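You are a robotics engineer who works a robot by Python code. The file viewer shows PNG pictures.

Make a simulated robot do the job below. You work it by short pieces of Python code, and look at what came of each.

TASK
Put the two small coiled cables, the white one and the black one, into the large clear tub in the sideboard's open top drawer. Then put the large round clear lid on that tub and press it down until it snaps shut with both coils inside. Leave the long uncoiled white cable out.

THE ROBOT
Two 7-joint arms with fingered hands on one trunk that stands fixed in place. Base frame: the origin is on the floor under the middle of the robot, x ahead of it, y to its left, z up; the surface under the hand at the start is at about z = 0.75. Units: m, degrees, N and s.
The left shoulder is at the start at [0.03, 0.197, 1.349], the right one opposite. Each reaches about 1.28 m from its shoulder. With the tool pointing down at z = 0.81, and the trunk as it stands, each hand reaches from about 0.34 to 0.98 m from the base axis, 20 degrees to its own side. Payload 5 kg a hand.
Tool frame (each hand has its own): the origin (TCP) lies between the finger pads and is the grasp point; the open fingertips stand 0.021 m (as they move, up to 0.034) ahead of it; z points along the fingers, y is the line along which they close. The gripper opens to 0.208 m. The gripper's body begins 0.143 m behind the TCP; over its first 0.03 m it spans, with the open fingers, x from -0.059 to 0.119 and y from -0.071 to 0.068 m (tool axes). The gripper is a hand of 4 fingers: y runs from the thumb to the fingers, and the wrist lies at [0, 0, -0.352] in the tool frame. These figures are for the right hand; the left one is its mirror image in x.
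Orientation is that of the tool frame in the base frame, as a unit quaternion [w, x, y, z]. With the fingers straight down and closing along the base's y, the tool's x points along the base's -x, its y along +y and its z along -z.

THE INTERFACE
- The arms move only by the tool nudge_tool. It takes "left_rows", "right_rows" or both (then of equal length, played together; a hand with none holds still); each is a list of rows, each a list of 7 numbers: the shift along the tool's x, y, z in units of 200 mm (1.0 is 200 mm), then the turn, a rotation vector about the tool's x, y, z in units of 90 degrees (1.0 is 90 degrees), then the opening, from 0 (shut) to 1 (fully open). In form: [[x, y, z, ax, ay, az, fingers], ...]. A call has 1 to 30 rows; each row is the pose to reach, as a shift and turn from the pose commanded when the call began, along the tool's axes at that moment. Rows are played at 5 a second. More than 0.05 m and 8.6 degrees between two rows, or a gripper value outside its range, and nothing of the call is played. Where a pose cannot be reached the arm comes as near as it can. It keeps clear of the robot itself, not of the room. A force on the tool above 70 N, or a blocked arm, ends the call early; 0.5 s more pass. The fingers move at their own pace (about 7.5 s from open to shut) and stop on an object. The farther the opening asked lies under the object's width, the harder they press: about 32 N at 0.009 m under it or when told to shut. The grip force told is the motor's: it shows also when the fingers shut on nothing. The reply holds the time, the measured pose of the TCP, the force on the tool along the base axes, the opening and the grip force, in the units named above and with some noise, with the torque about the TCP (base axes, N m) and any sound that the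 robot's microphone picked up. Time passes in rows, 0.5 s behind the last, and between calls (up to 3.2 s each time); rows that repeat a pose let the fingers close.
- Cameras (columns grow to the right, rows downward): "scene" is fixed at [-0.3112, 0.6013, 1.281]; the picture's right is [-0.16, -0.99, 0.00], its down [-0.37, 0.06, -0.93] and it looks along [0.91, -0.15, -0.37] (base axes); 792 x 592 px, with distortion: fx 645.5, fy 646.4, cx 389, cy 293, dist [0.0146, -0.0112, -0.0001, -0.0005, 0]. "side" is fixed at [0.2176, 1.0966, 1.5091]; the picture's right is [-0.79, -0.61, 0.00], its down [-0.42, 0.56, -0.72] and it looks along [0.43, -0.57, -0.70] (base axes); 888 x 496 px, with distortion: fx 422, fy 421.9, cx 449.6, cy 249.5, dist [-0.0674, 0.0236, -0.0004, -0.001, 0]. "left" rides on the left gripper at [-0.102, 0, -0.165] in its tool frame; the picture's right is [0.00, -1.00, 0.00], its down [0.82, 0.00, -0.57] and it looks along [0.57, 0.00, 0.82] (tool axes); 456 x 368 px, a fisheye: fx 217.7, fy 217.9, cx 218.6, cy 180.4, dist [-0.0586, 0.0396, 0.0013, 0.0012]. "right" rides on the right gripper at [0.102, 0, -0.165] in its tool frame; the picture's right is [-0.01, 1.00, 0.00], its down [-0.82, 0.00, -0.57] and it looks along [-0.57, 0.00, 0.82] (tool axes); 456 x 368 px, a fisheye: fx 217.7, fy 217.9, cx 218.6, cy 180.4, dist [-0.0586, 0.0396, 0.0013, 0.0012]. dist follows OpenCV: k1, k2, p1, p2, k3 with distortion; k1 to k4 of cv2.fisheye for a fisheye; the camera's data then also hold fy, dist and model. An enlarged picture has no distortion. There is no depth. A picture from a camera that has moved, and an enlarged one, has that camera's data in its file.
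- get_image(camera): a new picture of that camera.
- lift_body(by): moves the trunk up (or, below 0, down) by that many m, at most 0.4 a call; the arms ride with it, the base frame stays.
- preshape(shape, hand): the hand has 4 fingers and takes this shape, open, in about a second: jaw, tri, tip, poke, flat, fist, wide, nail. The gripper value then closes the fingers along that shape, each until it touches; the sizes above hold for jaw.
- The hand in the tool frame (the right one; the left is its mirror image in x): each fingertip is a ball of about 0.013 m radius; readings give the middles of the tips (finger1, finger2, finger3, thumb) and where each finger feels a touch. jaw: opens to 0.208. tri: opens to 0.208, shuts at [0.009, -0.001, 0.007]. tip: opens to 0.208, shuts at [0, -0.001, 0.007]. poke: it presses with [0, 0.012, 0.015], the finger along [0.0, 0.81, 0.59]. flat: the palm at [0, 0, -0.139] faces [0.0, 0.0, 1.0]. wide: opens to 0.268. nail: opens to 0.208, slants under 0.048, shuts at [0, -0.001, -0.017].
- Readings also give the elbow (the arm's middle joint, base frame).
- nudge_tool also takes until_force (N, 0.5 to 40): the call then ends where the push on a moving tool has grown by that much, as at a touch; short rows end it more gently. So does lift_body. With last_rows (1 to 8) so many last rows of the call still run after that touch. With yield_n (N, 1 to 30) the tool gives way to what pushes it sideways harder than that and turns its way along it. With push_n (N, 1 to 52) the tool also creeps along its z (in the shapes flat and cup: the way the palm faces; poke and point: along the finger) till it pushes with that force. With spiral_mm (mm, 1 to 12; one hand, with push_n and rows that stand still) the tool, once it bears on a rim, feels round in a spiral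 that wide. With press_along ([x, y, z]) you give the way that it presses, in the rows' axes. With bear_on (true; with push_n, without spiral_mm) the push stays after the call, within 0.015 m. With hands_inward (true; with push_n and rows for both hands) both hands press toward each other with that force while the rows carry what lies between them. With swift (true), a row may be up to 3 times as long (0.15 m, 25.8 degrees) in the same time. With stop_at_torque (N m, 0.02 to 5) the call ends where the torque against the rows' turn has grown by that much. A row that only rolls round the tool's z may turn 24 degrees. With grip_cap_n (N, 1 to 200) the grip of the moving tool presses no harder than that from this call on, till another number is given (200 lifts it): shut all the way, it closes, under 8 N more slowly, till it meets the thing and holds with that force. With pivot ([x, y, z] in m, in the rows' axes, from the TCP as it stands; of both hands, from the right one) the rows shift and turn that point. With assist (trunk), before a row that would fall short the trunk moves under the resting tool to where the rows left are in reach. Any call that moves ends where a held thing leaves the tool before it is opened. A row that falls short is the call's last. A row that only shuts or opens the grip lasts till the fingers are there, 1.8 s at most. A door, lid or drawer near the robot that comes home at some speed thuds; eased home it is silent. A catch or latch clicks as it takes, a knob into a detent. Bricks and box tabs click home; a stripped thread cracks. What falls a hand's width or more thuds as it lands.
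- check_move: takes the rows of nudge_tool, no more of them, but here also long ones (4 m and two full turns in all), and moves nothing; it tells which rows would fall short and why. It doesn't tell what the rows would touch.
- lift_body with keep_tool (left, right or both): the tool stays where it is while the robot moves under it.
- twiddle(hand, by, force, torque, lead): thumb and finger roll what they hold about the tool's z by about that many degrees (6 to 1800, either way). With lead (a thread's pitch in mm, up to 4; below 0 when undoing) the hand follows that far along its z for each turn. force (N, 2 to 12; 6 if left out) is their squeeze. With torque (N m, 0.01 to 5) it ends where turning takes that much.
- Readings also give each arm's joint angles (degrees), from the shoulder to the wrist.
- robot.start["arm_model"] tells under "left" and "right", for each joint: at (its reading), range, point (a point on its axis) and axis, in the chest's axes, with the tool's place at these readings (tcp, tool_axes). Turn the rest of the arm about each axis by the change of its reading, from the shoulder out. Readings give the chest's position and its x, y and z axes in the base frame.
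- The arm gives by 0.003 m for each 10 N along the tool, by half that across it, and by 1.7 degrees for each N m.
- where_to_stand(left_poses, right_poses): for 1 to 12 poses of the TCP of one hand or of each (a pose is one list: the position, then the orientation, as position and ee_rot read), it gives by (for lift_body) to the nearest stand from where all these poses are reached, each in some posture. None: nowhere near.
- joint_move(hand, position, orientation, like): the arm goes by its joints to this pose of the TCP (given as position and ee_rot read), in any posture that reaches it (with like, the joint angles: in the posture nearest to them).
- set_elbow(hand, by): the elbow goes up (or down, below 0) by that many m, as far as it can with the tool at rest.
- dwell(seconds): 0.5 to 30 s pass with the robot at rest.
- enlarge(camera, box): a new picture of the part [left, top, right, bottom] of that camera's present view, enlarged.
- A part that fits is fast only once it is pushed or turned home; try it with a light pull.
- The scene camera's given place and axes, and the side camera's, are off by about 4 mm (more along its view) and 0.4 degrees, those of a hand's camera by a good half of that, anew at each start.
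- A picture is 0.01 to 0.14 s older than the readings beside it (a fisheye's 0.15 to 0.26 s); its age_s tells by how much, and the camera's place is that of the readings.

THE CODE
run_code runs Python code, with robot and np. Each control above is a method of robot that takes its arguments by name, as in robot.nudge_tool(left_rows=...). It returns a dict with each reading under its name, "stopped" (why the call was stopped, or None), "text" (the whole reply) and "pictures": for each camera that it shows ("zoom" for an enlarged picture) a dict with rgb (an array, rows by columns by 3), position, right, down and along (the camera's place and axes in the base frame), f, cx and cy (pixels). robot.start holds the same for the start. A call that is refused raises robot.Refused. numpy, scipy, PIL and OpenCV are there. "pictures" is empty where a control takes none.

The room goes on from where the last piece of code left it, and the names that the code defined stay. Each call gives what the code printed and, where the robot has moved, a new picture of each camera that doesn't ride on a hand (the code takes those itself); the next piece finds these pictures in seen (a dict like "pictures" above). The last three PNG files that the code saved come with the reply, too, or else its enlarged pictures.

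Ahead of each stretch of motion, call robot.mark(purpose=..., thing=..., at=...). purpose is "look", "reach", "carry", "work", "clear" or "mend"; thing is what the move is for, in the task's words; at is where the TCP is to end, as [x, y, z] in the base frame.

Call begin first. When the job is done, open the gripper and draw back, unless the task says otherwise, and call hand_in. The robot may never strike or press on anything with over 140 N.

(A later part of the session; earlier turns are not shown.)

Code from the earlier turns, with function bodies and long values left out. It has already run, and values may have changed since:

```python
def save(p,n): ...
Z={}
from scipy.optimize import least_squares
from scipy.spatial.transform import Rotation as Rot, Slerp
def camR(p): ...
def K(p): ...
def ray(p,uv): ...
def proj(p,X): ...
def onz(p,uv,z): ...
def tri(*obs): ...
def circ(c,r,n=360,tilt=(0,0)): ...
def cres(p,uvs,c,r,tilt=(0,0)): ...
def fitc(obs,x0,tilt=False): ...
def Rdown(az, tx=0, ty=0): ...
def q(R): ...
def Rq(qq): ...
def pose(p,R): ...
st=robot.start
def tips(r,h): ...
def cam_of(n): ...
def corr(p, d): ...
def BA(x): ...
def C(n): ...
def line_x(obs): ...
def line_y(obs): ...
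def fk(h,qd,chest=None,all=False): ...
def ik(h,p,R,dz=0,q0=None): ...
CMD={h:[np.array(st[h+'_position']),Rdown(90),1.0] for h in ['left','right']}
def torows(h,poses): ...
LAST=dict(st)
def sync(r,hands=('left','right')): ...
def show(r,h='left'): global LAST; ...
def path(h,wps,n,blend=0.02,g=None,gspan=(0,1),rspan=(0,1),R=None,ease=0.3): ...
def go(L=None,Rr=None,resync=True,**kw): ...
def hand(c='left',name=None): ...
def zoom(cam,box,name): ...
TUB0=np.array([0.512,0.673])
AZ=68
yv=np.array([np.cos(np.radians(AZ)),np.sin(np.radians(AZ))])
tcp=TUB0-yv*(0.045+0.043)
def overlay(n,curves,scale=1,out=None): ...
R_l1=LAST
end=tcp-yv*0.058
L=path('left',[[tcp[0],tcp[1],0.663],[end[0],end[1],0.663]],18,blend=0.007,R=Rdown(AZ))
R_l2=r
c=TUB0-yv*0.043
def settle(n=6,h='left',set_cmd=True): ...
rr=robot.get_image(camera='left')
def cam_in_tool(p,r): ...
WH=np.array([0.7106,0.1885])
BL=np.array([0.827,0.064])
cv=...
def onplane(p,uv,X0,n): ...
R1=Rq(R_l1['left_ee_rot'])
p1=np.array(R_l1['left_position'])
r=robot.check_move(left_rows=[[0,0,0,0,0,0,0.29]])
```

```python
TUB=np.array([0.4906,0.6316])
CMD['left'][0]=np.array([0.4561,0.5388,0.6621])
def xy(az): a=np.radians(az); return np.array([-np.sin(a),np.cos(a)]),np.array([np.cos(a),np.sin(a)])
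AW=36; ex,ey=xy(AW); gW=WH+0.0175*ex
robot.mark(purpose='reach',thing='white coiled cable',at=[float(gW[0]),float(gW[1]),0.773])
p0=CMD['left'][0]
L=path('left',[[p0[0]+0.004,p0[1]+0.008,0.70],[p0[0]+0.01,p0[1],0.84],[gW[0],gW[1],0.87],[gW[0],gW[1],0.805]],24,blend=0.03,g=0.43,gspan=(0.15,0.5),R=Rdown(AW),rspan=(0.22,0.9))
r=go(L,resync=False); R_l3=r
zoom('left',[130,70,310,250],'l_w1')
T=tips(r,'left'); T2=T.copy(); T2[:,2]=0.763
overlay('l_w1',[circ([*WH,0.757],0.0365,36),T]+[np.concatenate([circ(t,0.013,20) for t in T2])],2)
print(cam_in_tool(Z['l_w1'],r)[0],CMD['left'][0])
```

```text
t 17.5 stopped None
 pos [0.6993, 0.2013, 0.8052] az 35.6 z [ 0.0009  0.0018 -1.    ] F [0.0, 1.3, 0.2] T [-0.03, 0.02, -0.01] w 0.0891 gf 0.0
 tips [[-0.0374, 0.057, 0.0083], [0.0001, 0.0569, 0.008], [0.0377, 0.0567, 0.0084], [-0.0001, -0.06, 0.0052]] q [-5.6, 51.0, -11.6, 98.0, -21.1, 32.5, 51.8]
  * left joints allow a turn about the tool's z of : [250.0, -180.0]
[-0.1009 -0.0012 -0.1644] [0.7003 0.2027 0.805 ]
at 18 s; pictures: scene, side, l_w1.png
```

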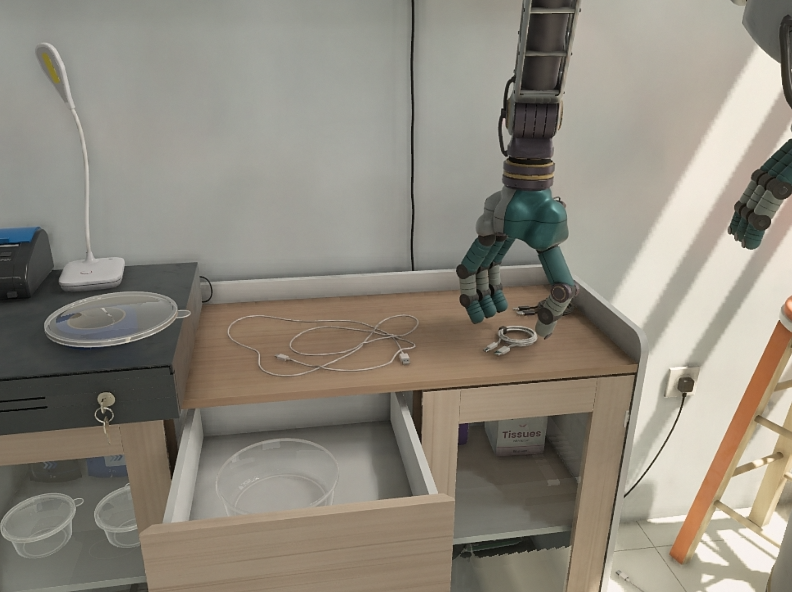

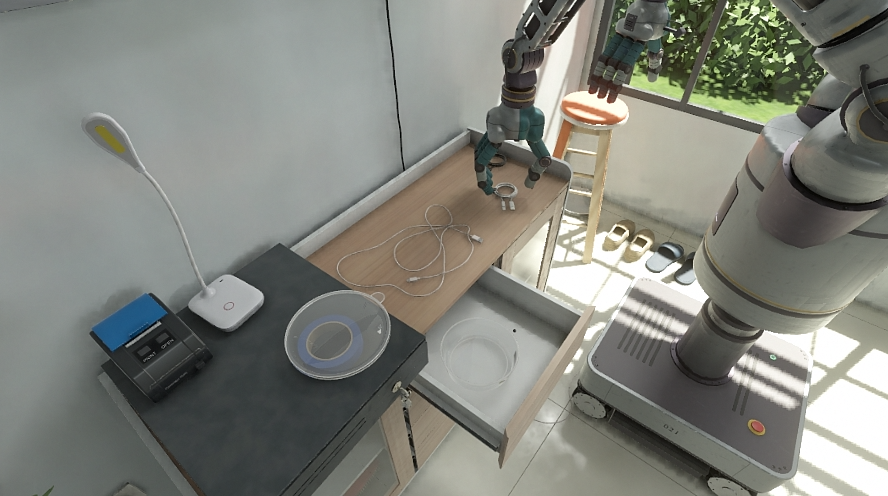

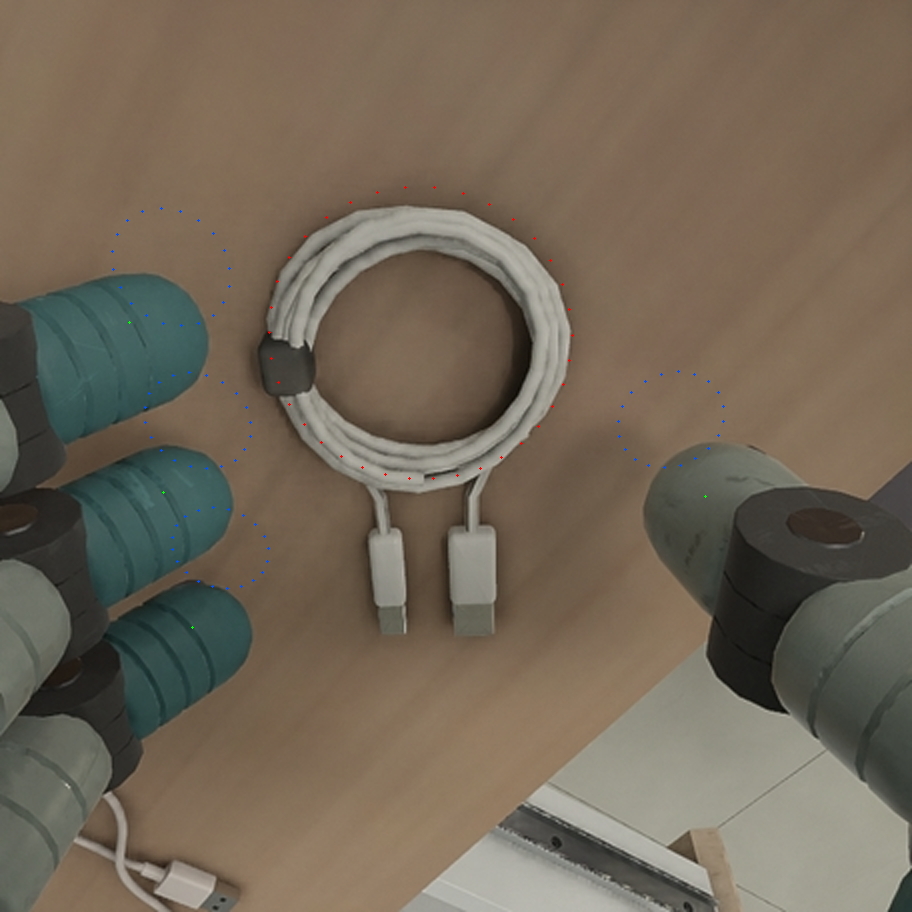

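```python
gW=WH+0.0175*ex+0.0015*ey
zs=[0.800,0.795,0.790,0.785,0.781,0.778,0.776,0.7745,0.7735,0.7725,0.7715,0.7705,0.7695,0.7685]
r=go([([gW[0],gW[1],z],Rdown(AW),0.43) for z in zs],resync=False,until_force=2.5)
print(r['text'])
def cmd_probe(h='left'):
    c=robot.check_move(**{h+'_rows':[[0,0,0,0,0,0,CMD[h][2]]]}); k=[k for k in c if k.startswith(h+' fingertips')][0]
    P=np.array(c[k]); return (P-CMD[h][1].apply(np.array(LAST[h+'_fingertips']))).mean(0)
print(cmd_probe())
zoom('scene',[440,290,590,390],'s_w2')
```

```text
t 20.2 stopped stopped in row 11 (left hand): the force on the tool changed by as much as was asked; the commanded pose now lies on the row's line, as far along as the tool got
 pos [0.6993, 0.2019, 0.7731] az 35.6 z [ 0.0009  0.0018 -1.    ] F [0.0, 1.3, -0.6] T [0.03, 0.0, -0.01] w 0.0891 gf 0.2
 tips [[-0.0374, 0.057, 0.0083], [0.0001, 0.0569, 0.008], [0.0377, 0.0567, 0.0084], [-0.0001, -0.06, 0.0052]] q [-4.8, 54.0, -11.9, 96.9, -21.1, 30.4, 51.7]
  * left joints allow a turn about the tool's z of : [250.0, -180.0]
  * stopped in row 11 (left hand) : the force on the tool changed by as much as was asked; the commanded pose now lies on the row's line, as far along as the tool got
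time: 20.2
left_position: [0.6993, 0.2019, 0.7731]
left_ee_rot: [0.0, 0.457, 0.889, 0.001]
left_ft_force: [0.0, 1.3, -0.6]
left_ft_torque: [0.03, 0.0, -0.01]
left_gripper_width: 0.0891
left_finger_force: 0.2
left_shape: jaw
left_fingertips: [[-0.0374, 0.057, 0.0083], [0.0001, 0.0569, 0.008], [0.0377, 0.0567, 0.0084], [-0.0001, -0.06, 0.0052]]
left_joint angles: [-4.8, 54.0, -11.9, 96.9, -21.1, 30.4, 51.7]
left_elbow: [0.4382, 0.2575, 1.4907]
right_position: [0.5604, -0.2543, 0.9798]
right_ee_rot: [0.001, 0.173, 0.985, 0.001]
right_ft_force: [0.1, -0.1, 0.5]
right_ft_torque: [-0.01, 0.01, 0.02]
right_gripper_width: 0.2078
right_finger_force: 0.0
right_shape: jaw
right_fingertips: [[0.0373, 0.1167, 0.0087], [0.0001, 0.1155, 0.0093], [-0.0363, 0.1161, 0.0089], [-0.0007, -0.1187, 0.0064]]
right_joint angles: [-13.5, 23.5, -19.0, 120.3, -20.9, 37.4, -57.4]
right_elbow: [0.2526, -0.3052, 1.6577]
left joints allow a turn about the tool's z of: [250.0, -180.0]
trunk travel left (down, up): [-0.101, 0.389]
chest position: [0.006, -0.0013, 1.2468]
chest axes: [[1.0, 0.0, -0.0041], [0.0, 1.0, 0.0002], [0.0041, -0.0002, 1.0]]
stopped in row 11 (left hand): the force on the tool changed by as much as was asked; the commanded pose now lies on the row's line, as far along as the tool got
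[0.6996 0.2018 0.7732]
at 20 s; pictures: scene, side, s_w2.png
```

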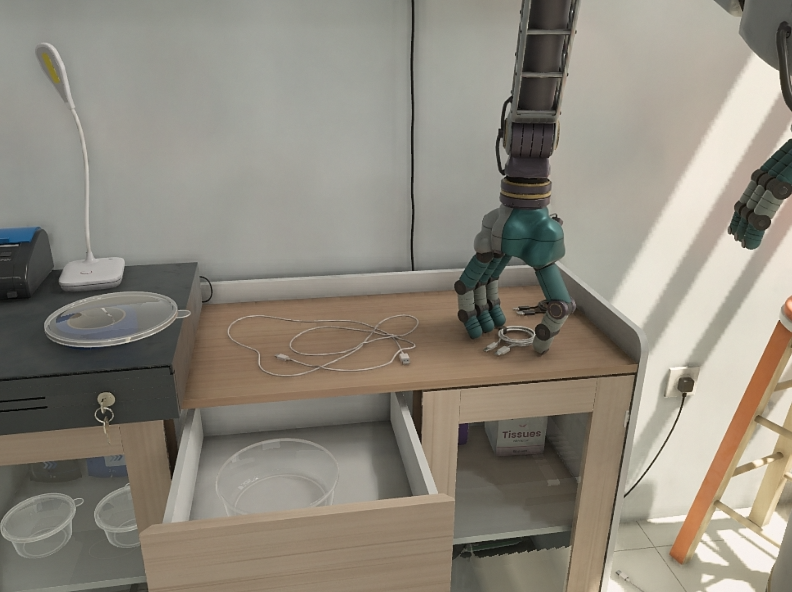

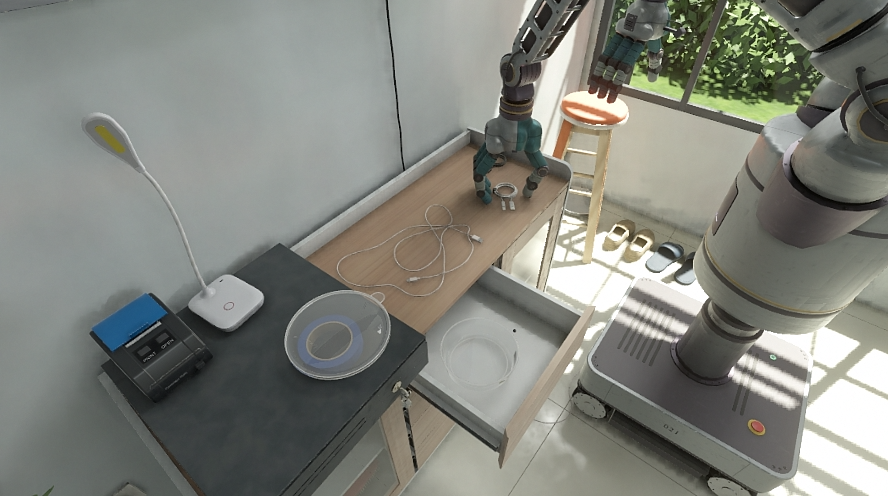

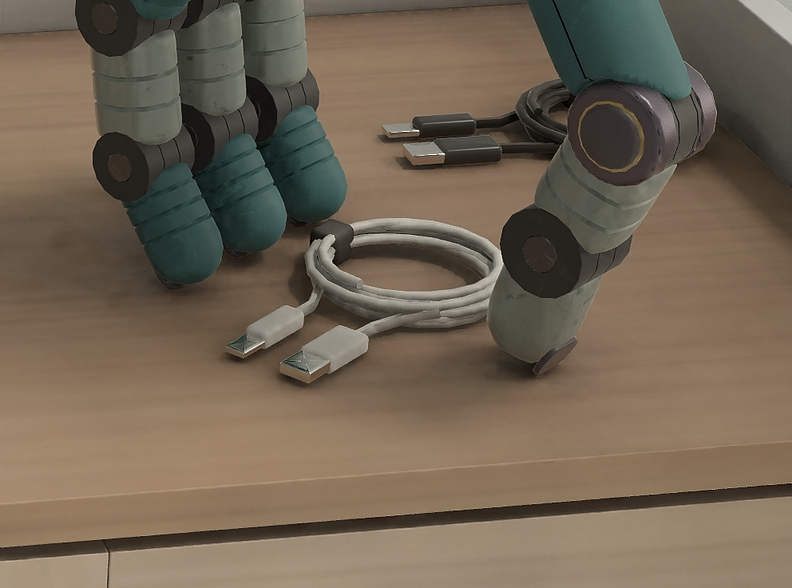

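```python
CMD['left'][0]=np.array([0.6996,0.2018,0.7732])
P=[gW[0],gW[1],0.7733]
r=go([(P,Rdown(AW),0.39),(P,Rdown(AW),0.26),(P,Rdown(AW),0.26),(P,Rdown(AW),0.26)],resync=False,grip_cap_n=8)
zoom('scene',[440,290,590,390],'s_w3'); zoom('left',[130,70,310,250],'l_w3'); overlay('l_w3',[tips(r,'left')],2)
```

```text
t 21.9 stopped None
 pos [0.7001, 0.2042, 0.7749] az 36.0 z [-0.0009 -0.0018 -1.    ] F [-0.1, 0.7, 2.3] T [-0.04, 0.03, -0.01] w 0.0585 gf 8.1
 tips [[-0.0369, 0.0431, 0.0089], [0.0002, 0.0412, 0.0075], [0.037, 0.0379, 0.007], [0.0009, -0.0427, 0.0057]] q [-4.6, 54.1, -11.9, 96.4, -20.8, 30.9, 51.7]
  * left_mean force : [-0.15, 0.22, 1.16]
  * left_touch : [[-0.0306, 0.0336, 0.0095], [-0.0075, 0.0333, 0.01], None, [-0.0076, -0.0331, 0.0098]]
  * right_mean force : [0.14, 0.01, -0.05]
  * left joints allow a turn about the tool's z of : [250.0, -180.0]
at 22 s; pictures: scene, side, s_w3.png, l_w3.png
```

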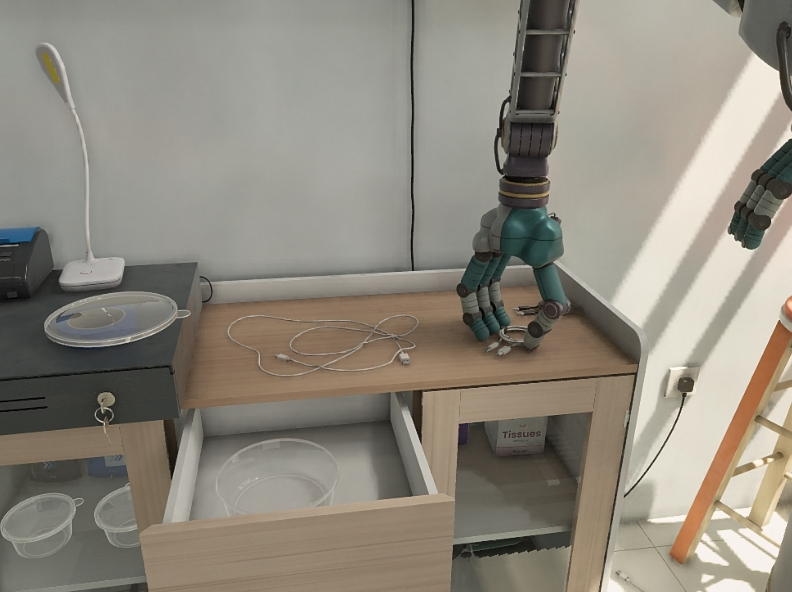

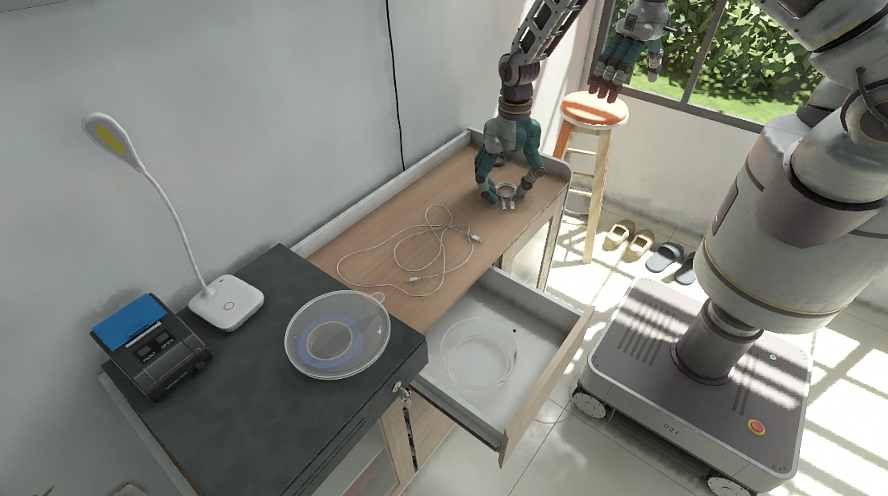

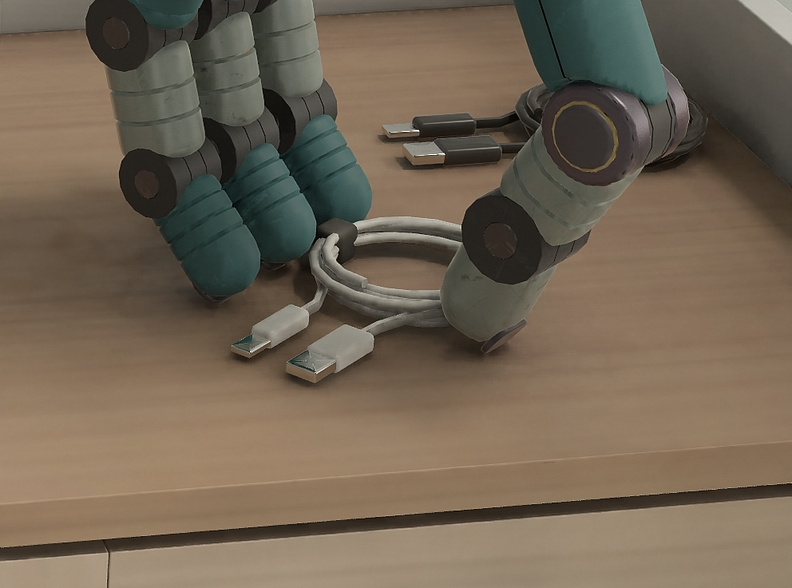

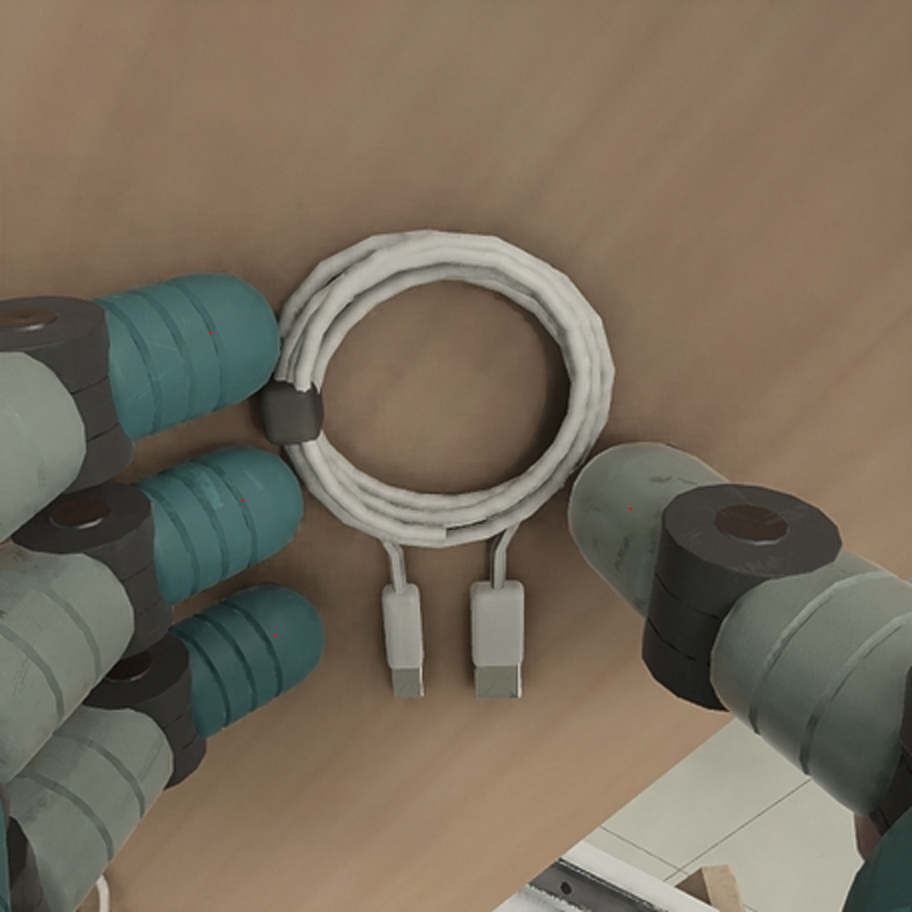

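```python
R_w3=r
def go(L=None,Rr=None,**kw):
    a={}
    if L: a['left_rows']=torows('left',L)
    if Rr: a['right_rows']=torows('right',Rr)
    r=robot.nudge_tool(**a,**kw)
    for h,P in (('left',L),('right',Rr)):
        if P: CMD[h]=[np.array(P[-1][0],float),P[-1][1],P[-1][2]]
    show(r)
    if r['stopped'] or 'push_n' in kw:
        CMD['left'][0]=cmd_probe(); print(' cmd now',CMD['left'][0])
    return r
AT=80; ex,ey=xy(AT); pT=TUB-0.003*ex-0.002*ey
robot.mark(purpose='carry',thing='white coiled cable',at=[float(pT[0]),float(pT[1]),0.635])
L=path('left',[[gW[0],gW[1],0.86],[pT[0],pT[1],0.85],[pT[0],pT[1],0.705]],26,blend=0.03,R=Rdown(AT),rspan=(0.15,0.75))
r=go(L); R_w4=r
zoom('left',[120,60,320,260],'l_w4'); overlay('l_w4',[circ([*TUB,0.668],0.09,60),circ([*TUB,0.612],0.0688,40),tips(r,'left')],2)
zoom('side',[410,305,530,415],'d_w4')
```

```text
t 23.1 stopped stopped in row 4 (left hand): the held thing left the tool; the commanded pose is now the measured one
 pos [0.7003, 0.2045, 0.8153] az 36.0 z [ 0.0009  0.0018 -1.    ] F [0.1, -0.4, -0.1] T [-0.01, -0.03, 0.01] w 0.0532 gf 0.0
 tips [[-0.0371, 0.0389, 0.0081], [-0.0009, 0.0399, 0.0088], [0.0371, 0.0392, 0.0084], [-0.0006, -0.0424, 0.0064]] q [-5.9, 50.2, -11.9, 97.8, -20.4, 33.4, 51.4]
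  * left joints allow a turn about the tool's z of : [250.0, -180.0]
  * stopped in row 4 (left hand) : the held thing left the tool; the commanded pose is now the measured one
 cmd now [0.7123 0.1965 0.8154]
at 23 s; pictures: scene, side, l_w4.png, d_w4.png
```

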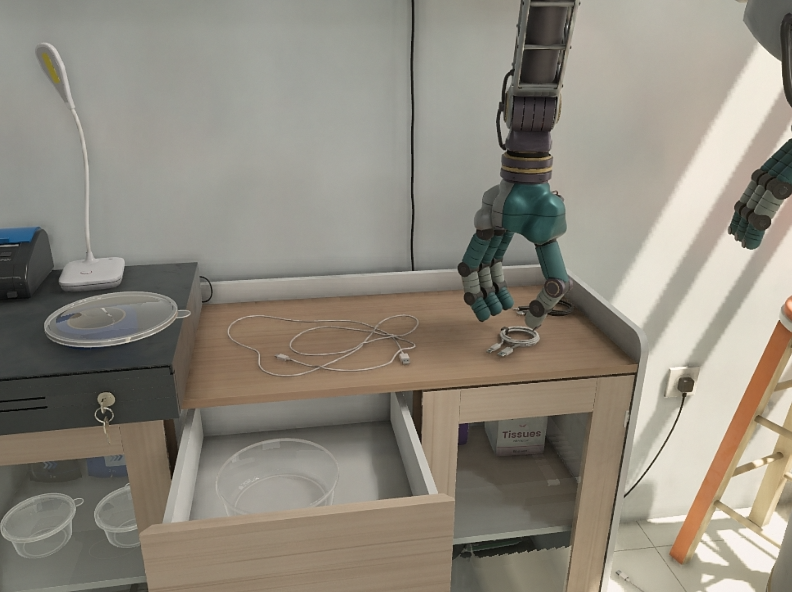

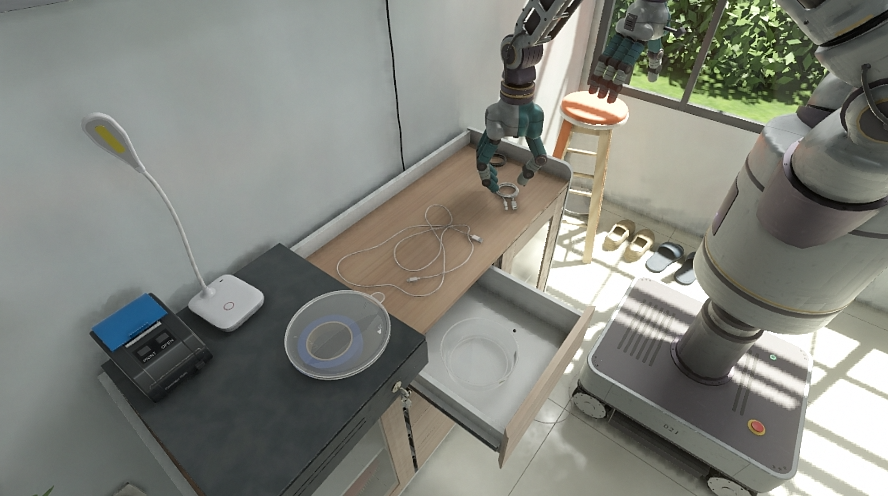

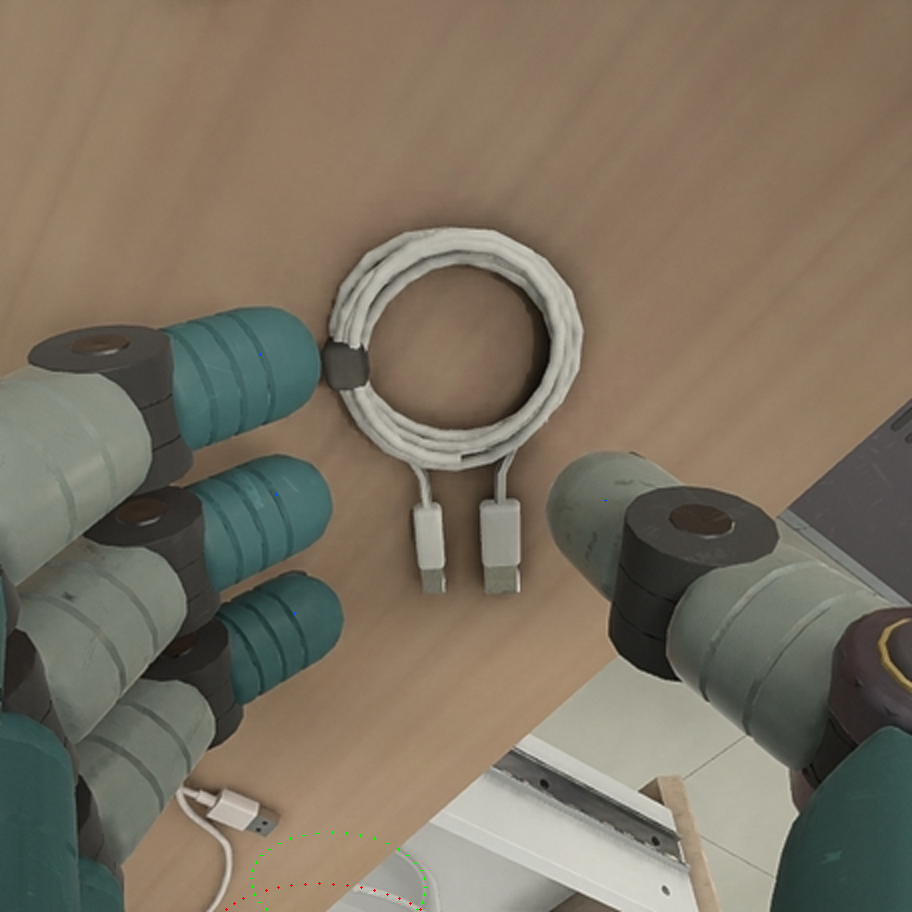

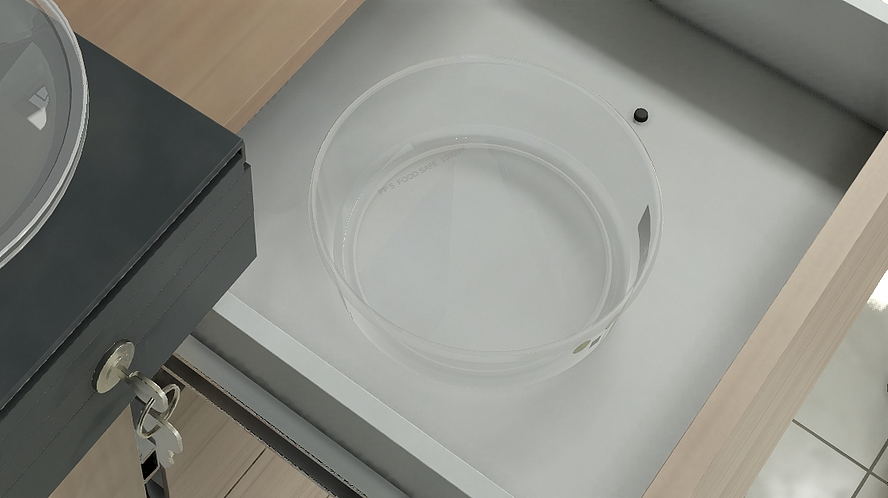

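```python
CMD['left'][1]=Rq(R_w4['left_ee_rot']); CMD['left'][0]=cmd_probe(); print(CMD['left'][0])
zoom('scene',[462,290,562,365],'s_w4')
zoom('side',[472,160,542,215],'d_w4b')
ring=np.array([(331,320),(350,272),(405,234),(465,228),(530,245),(570,290),(582,340),(570,395),(530,443),(460,470),(395,452),(352,412)])/2-.25
f=lambda x: cres(C('l_w4'),ring,[x[0],x[1],0.757],x[2]); s=least_squares(f,[0.71,0.188,0.036],x_scale=.01); print(s.x)
overlay('s_w4',[tips(R_w4,'left'),circ([s.x[0],s.x[1],0.757],s.x[2],36)])
overlay('d_w4b',[tips(R_w4,'left'),circ([s.x[0],s.x[1],0.757],s.x[2],36)])
```

```text
[0.7005 0.2042 0.8154]
[0.7066 0.1866 0.0364]
at 23 s; pictures: scene, side, s_w4.png, d_w4b.png
```

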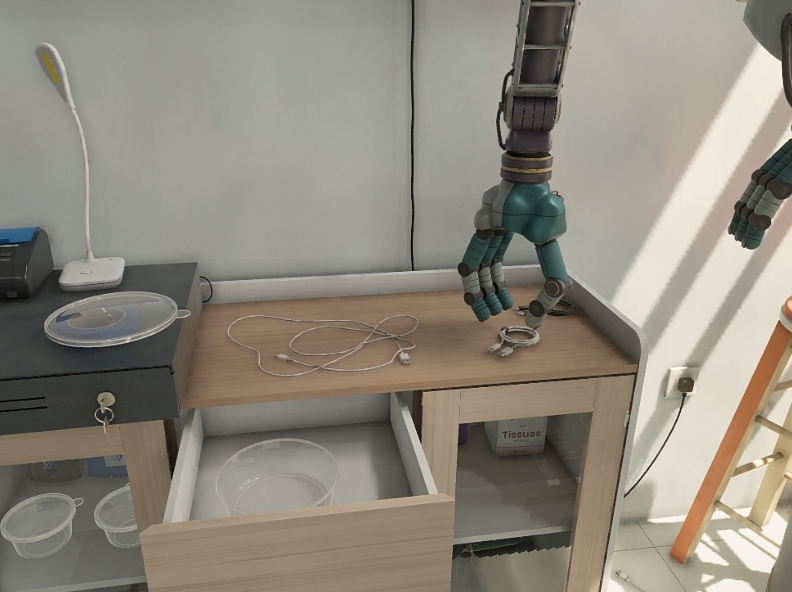

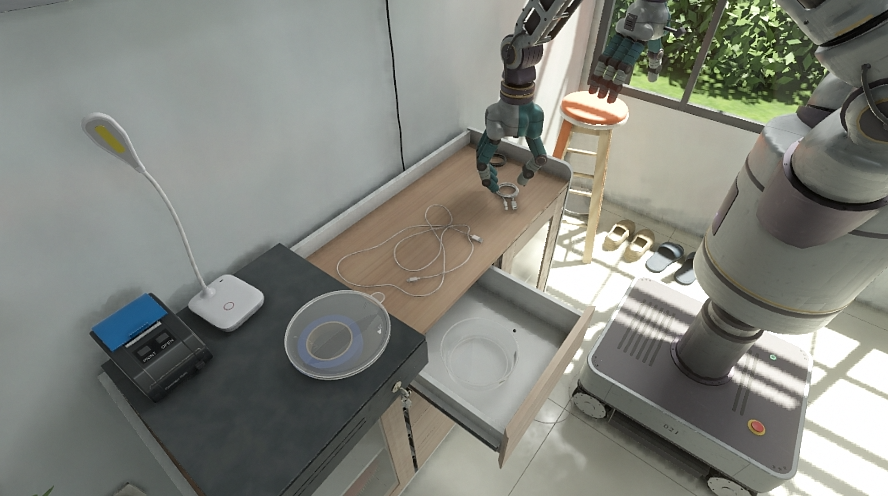

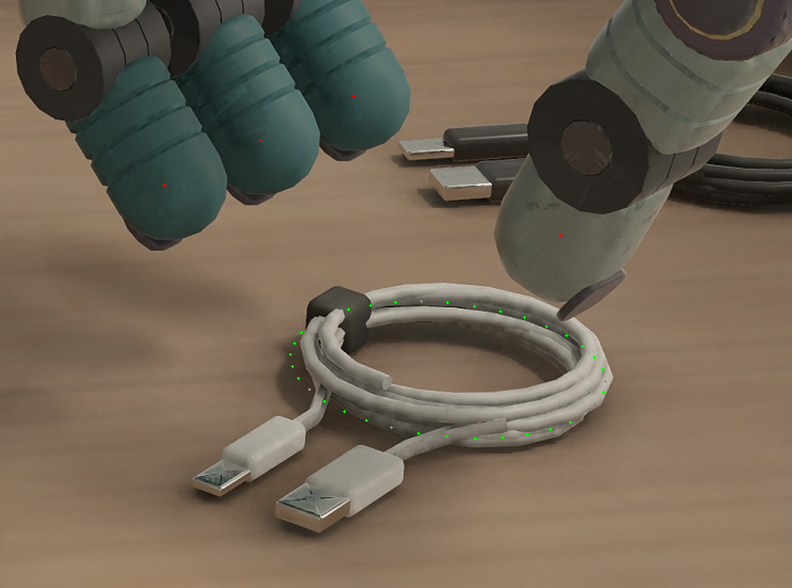

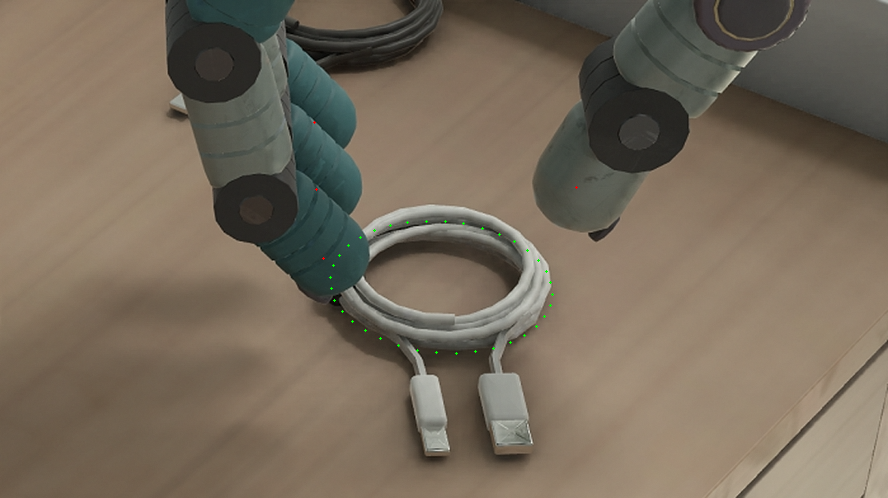

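```python
WH2=np.array([0.707,0.1855]); ex,ey=xy(AW); gW=WH2+0.005*ex+0.0005*ey
robot.mark(purpose='mend',thing='white coiled cable',at=[float(gW[0]),float(gW[1]),0.772])
RW=Rdown(AW,tx=-0.5); print('thumb dz',RW.apply([0,-0.05,0]))
L=path('left',[[gW[0],gW[1],0.803],[gW[0],gW[1],0.7738]],12,blend=0.005,g=0.42,gspan=(0,0.1),R=RW,rspan=(0,0.5),ease=0.45)
r=go(L)
zoom('left',[130,70,310,250],'l_w5')
```

```text
thumb dz [-0.0404 -0.0294 -0.0004]
t 25.8 stopped None
 pos [0.7051, 0.1887, 0.7736] az 36.0 z [ 0.0063  0.0035 -1.    ] F [0.4, 0.1, 0.2] T [-0.02, -0.01, -0.01] w 0.0862 gf 0.0
 tips [[-0.0376, 0.0555, 0.0091], [0.0001, 0.0561, 0.0076], [0.0367, 0.0562, 0.0075], [0.0, -0.0596, 0.006]] q [-6.1, 54.7, -12.3, 96.3, -20.2, 30.3, 52.5]
  * left joints allow a turn about the tool's z of : [260.0, -180.0]
at 26 s; pictures: scene, side, l_w5.png
```

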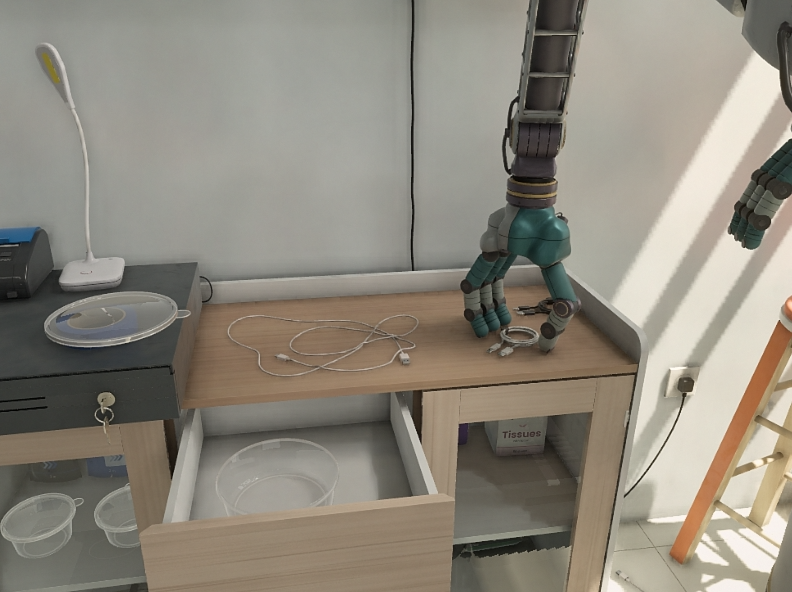

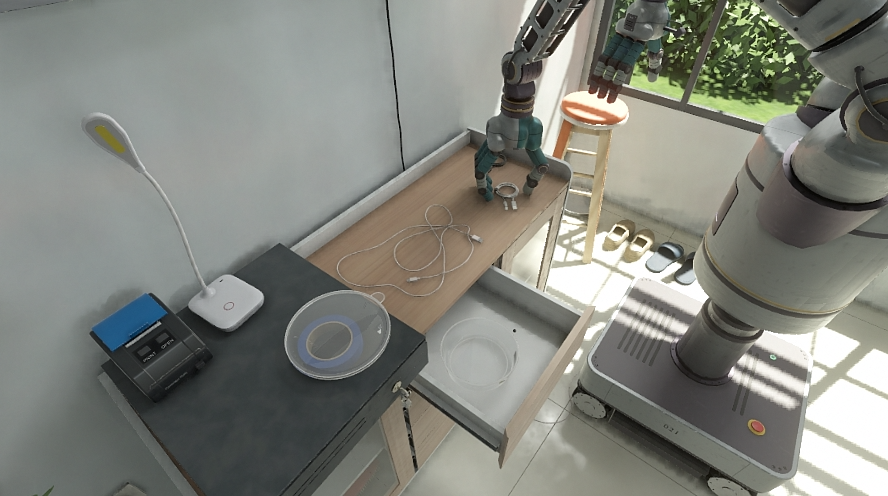

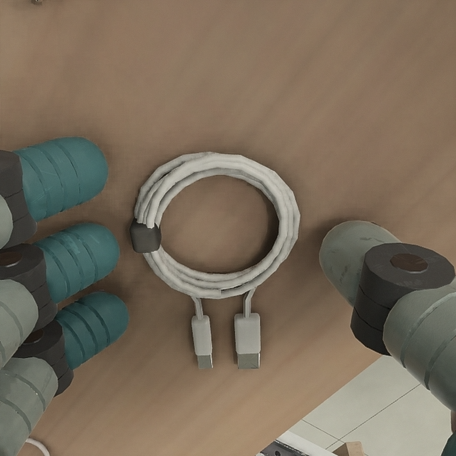

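```python
P=CMD['left'][0].copy()
r=go([(P,RW,0.42)]*4+[(P,RW,0.26)]*3,grip_cap_n=7,push_n=4); print(r['text'].split('chest axes')[1])
R_w6=r
zoom('scene',[462,290,562,365],'s_w6'); zoom('left',[130,70,310,250],'l_w6'); overlay('l_w6',[tips(r,'left')],2)
```

```text
t 28.0 stopped None
 pos [0.7049, 0.1882, 0.7734] az 36.0 z [ 0.0063  0.0035 -1.    ] F [-0.4, -1.5, 3.3] T [-0.05, 0.06, 0.0] w 0.064 gf 7.0
 tips [[-0.0366, 0.0414, 0.0086], [-0.0004, 0.0462, 0.0074], [0.0371, 0.0419, 0.0084], [0.0001, -0.0466, 0.005]] q [-6.1, 54.7, -12.4, 96.3, -20.2, 30.3, 52.5]
  * left_mean force : [-0.64, -0.04, 3.61]
  * left_touch : [None, [0.0001, 0.0373, 0.0136], None, [0.0015, -0.0397, 0.0141]]
  * right_mean force : [-0.08, -0.11, -0.05]
  * left joints allow a turn about the tool's z of : [260.0, -180.0]
 cmd now [0.7047 0.1895 0.7717]
: [[1.0, 0.0, -0.0039], [0.0, 1.0, 0.0003], [0.0039, -0.0003, 1.0]]
at 28 s; pictures: scene, side, s_w6.png, l_w6.png
```

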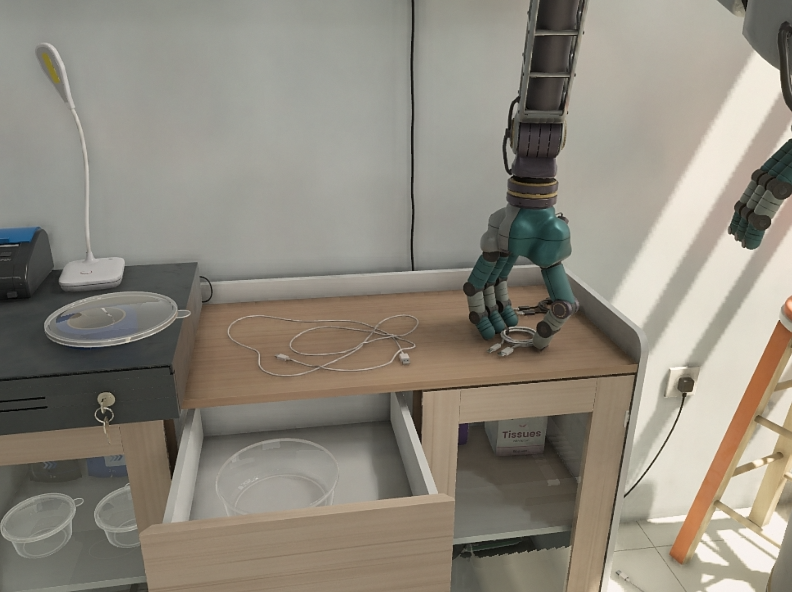

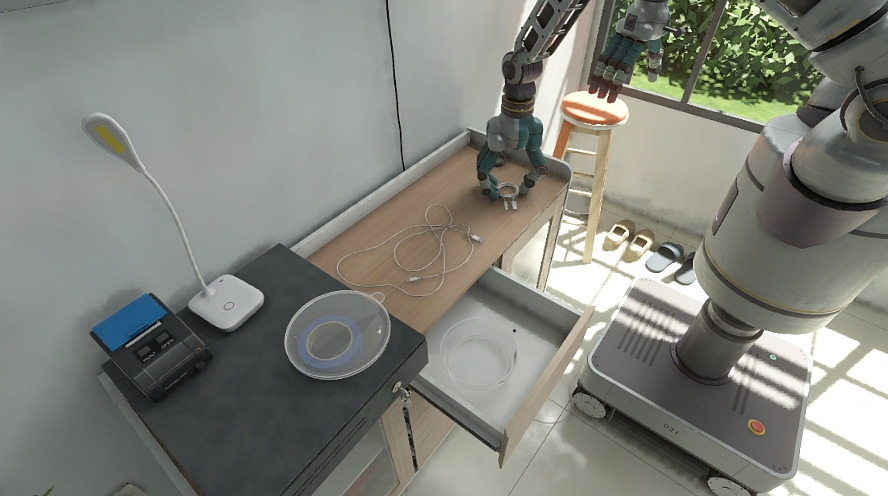

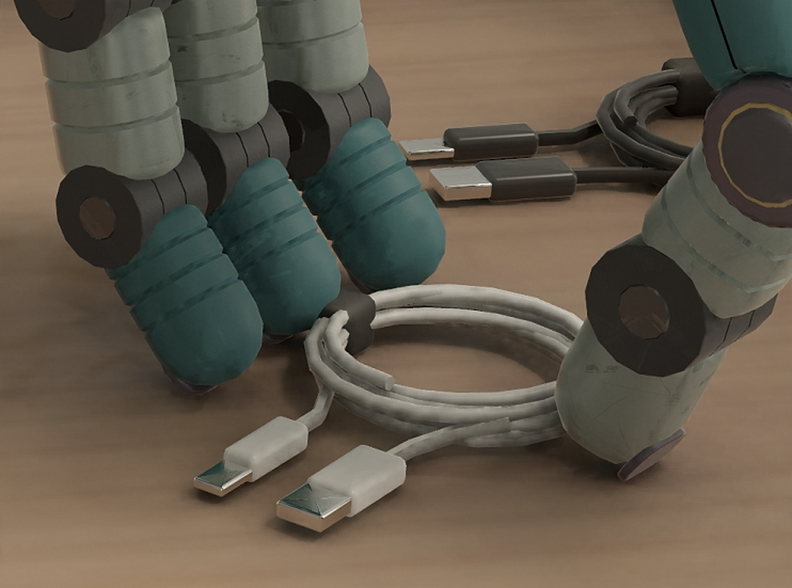

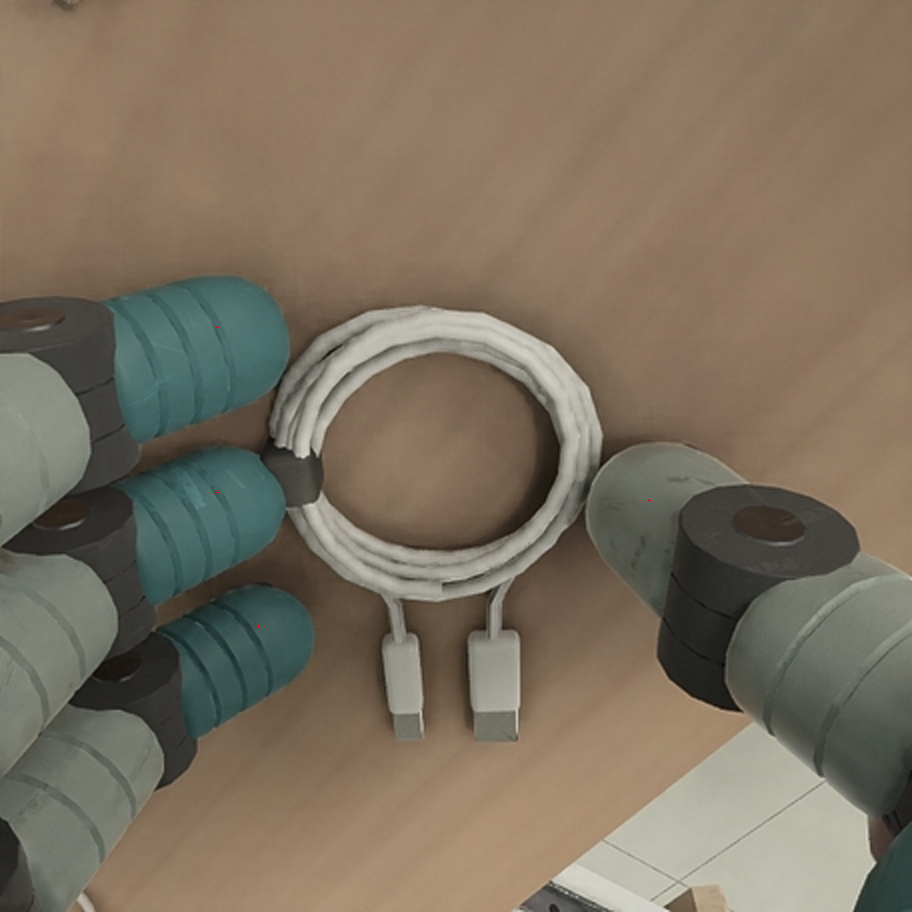

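```python
robot.mark(purpose='carry',thing='white coiled cable',at=[float(pT[0]),float(pT[1]),0.65])
P=CMD['left'][0].copy()
r=go([(P+[0,0,dz],RW,0.26) for dz in [0.002,0.005,0.009,0.014,0.019]])
R_w7=r
zoom('scene',[462,285,562,360],'s_w7'); zoom('left',[130,70,310,250],'l_w7'); overlay('l_w7',[tips(r,'left')],2)
```

```text
t 29.4 stopped None
 pos [0.7043, 0.1906, 0.7901] az 36.0 z [ 0.0063  0.0035 -1.    ] F [0.1, -0.6, -0.6] T [0.02, 0.01, 0.01] w 0.0632 gf 6.6
 tips [[-0.0366, 0.0414, 0.0086], [-0.0003, 0.0467, 0.0084], [0.0371, 0.0408, 0.007], [0.0001, -0.0466, 0.005]] q [-6.5, 53.1, -12.3, 96.8, -20.0, 31.5, 52.2]
  * left_touch : [None, [-0.0015, 0.0361, 0.0105], None, [0.0007, -0.034, 0.0081]]
  * left joints allow a turn about the tool's z of : [260.0, -180.0]
at 29 s; pictures: scene, side, s_w7.png, l_w7.png
```

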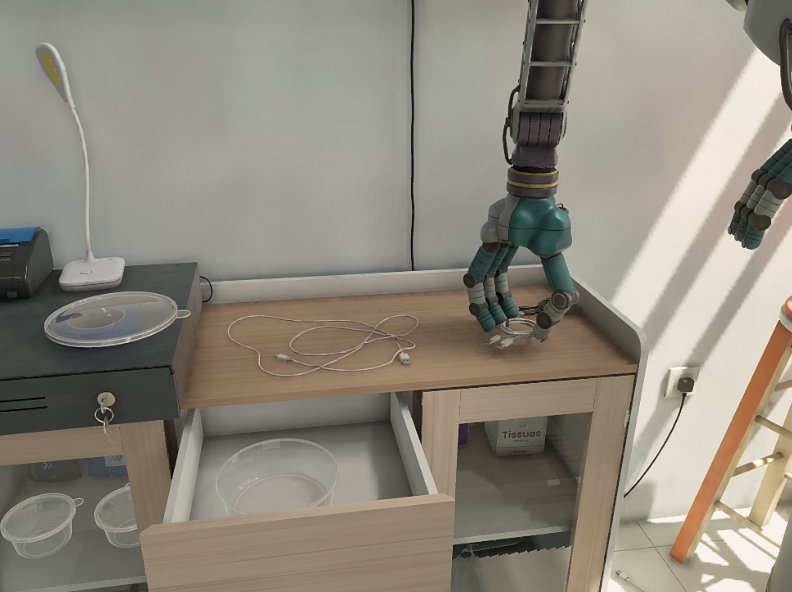

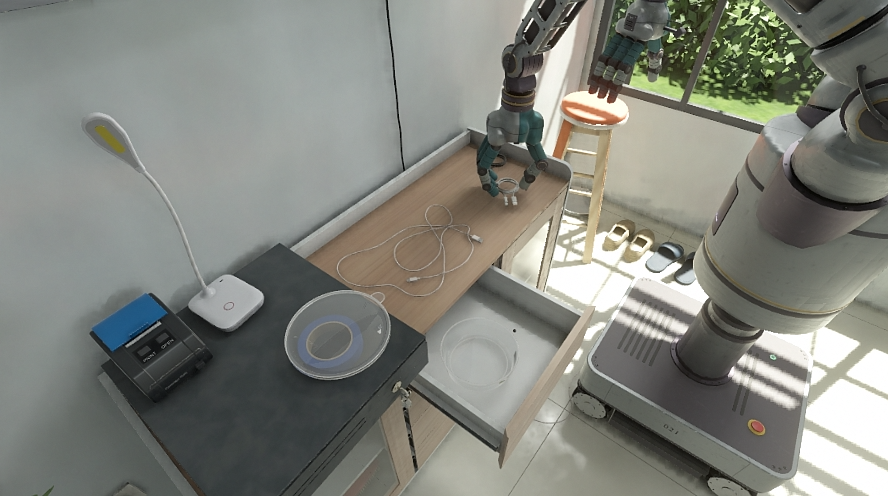

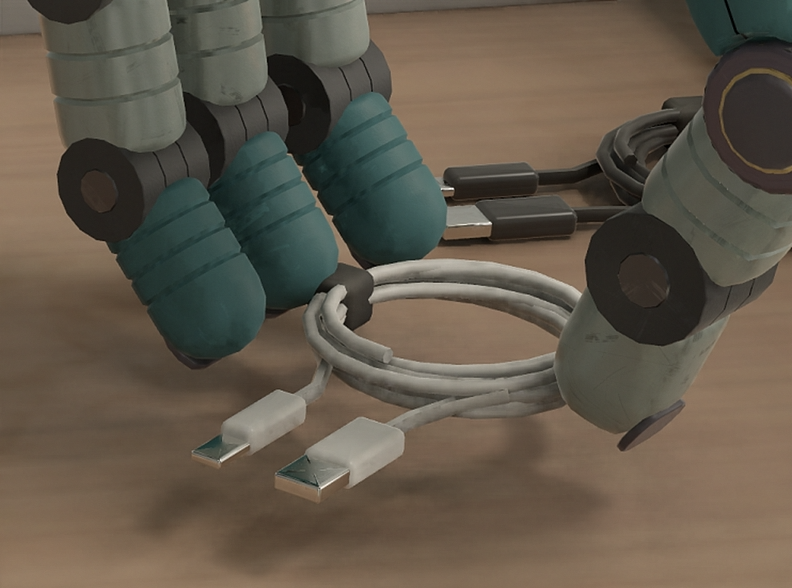

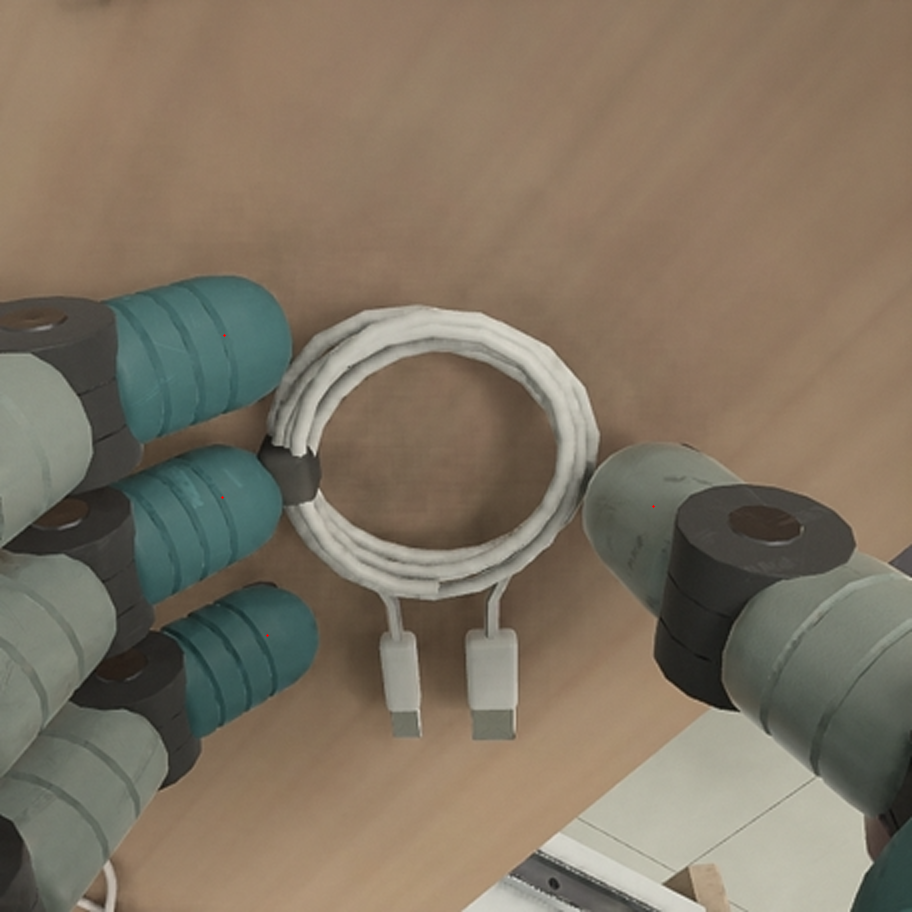

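```python
AT=80; ex,ey=xy(AT); pT=TUB-0.006*ex-0.009*ey; RTB=Rdown(AT,ty=-12); print(RTB.apply([1,0,0]))
P=CMD['left'][0].copy()
L=path('left',[[P[0]-0.005,P[1]+0.01,0.84],[pT[0]+0.01,pT[1]-0.06,0.83],[pT[0],pT[1],0.77],[pT[0],pT[1],0.72]],24,blend=0.025,R=RTB,rspan=(0.1,0.85))
r=go(L); R_w8=r
zoom('left',[120,60,320,260],'l_w8'); overlay('l_w8',[circ([*TUB,0.668],0.09,60),circ([*TUB,0.612],0.0688,40),tips(r,'left')],2)
zoom('side',[410,305,530,415],'d_w8')
def tool_pt(n,r,uv,zt):
    R=Rq(r['left_ee_rot']);p=np.array(r['left_position']); return R.inv().apply(onplane(C(n),uv,p+R.apply([0,0,zt]),R.apply([0,0,1]))-p)
print([tool_pt('l_w7',R_w7,np.array(uv)/2,0.018) for uv in [(392,738),(515,738),(430,308)]])
```

```text
[-0.9633  0.1699 -0.2079]
t 34.9 stopped None
 pos [0.4957, 0.6226, 0.7203] az 79.9 z [ 0.2005 -0.0358 -0.979 ] F [0.5, -0.3, 0.2] T [0.01, -0.01, 0.03] w 0.0627 gf 6.9
 tips [[-0.0374, 0.0405, 0.007], [0.0001, 0.0457, 0.008], [0.0371, 0.0408, 0.007], [0.0001, -0.0466, 0.005]] q [48.9, 40.8, -1.8, 107.7, -5.8, 10.2, 33.3]
  * left_touch : [None, [-0.0009, 0.0357, 0.0101], None, [0.0006, -0.034, 0.0085]]
  * left joints allow a turn about the tool's z of : [260.0, -200.0]
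[array([0.0827, 0.0127, 0.018 ]), array([ 0.0828, -0.0215,  0.018 ]), array([-0.0388,  0.0011,  0.018 ])]
at 35 s; pictures: scene, side, l_w8.png, d_w8.png
```

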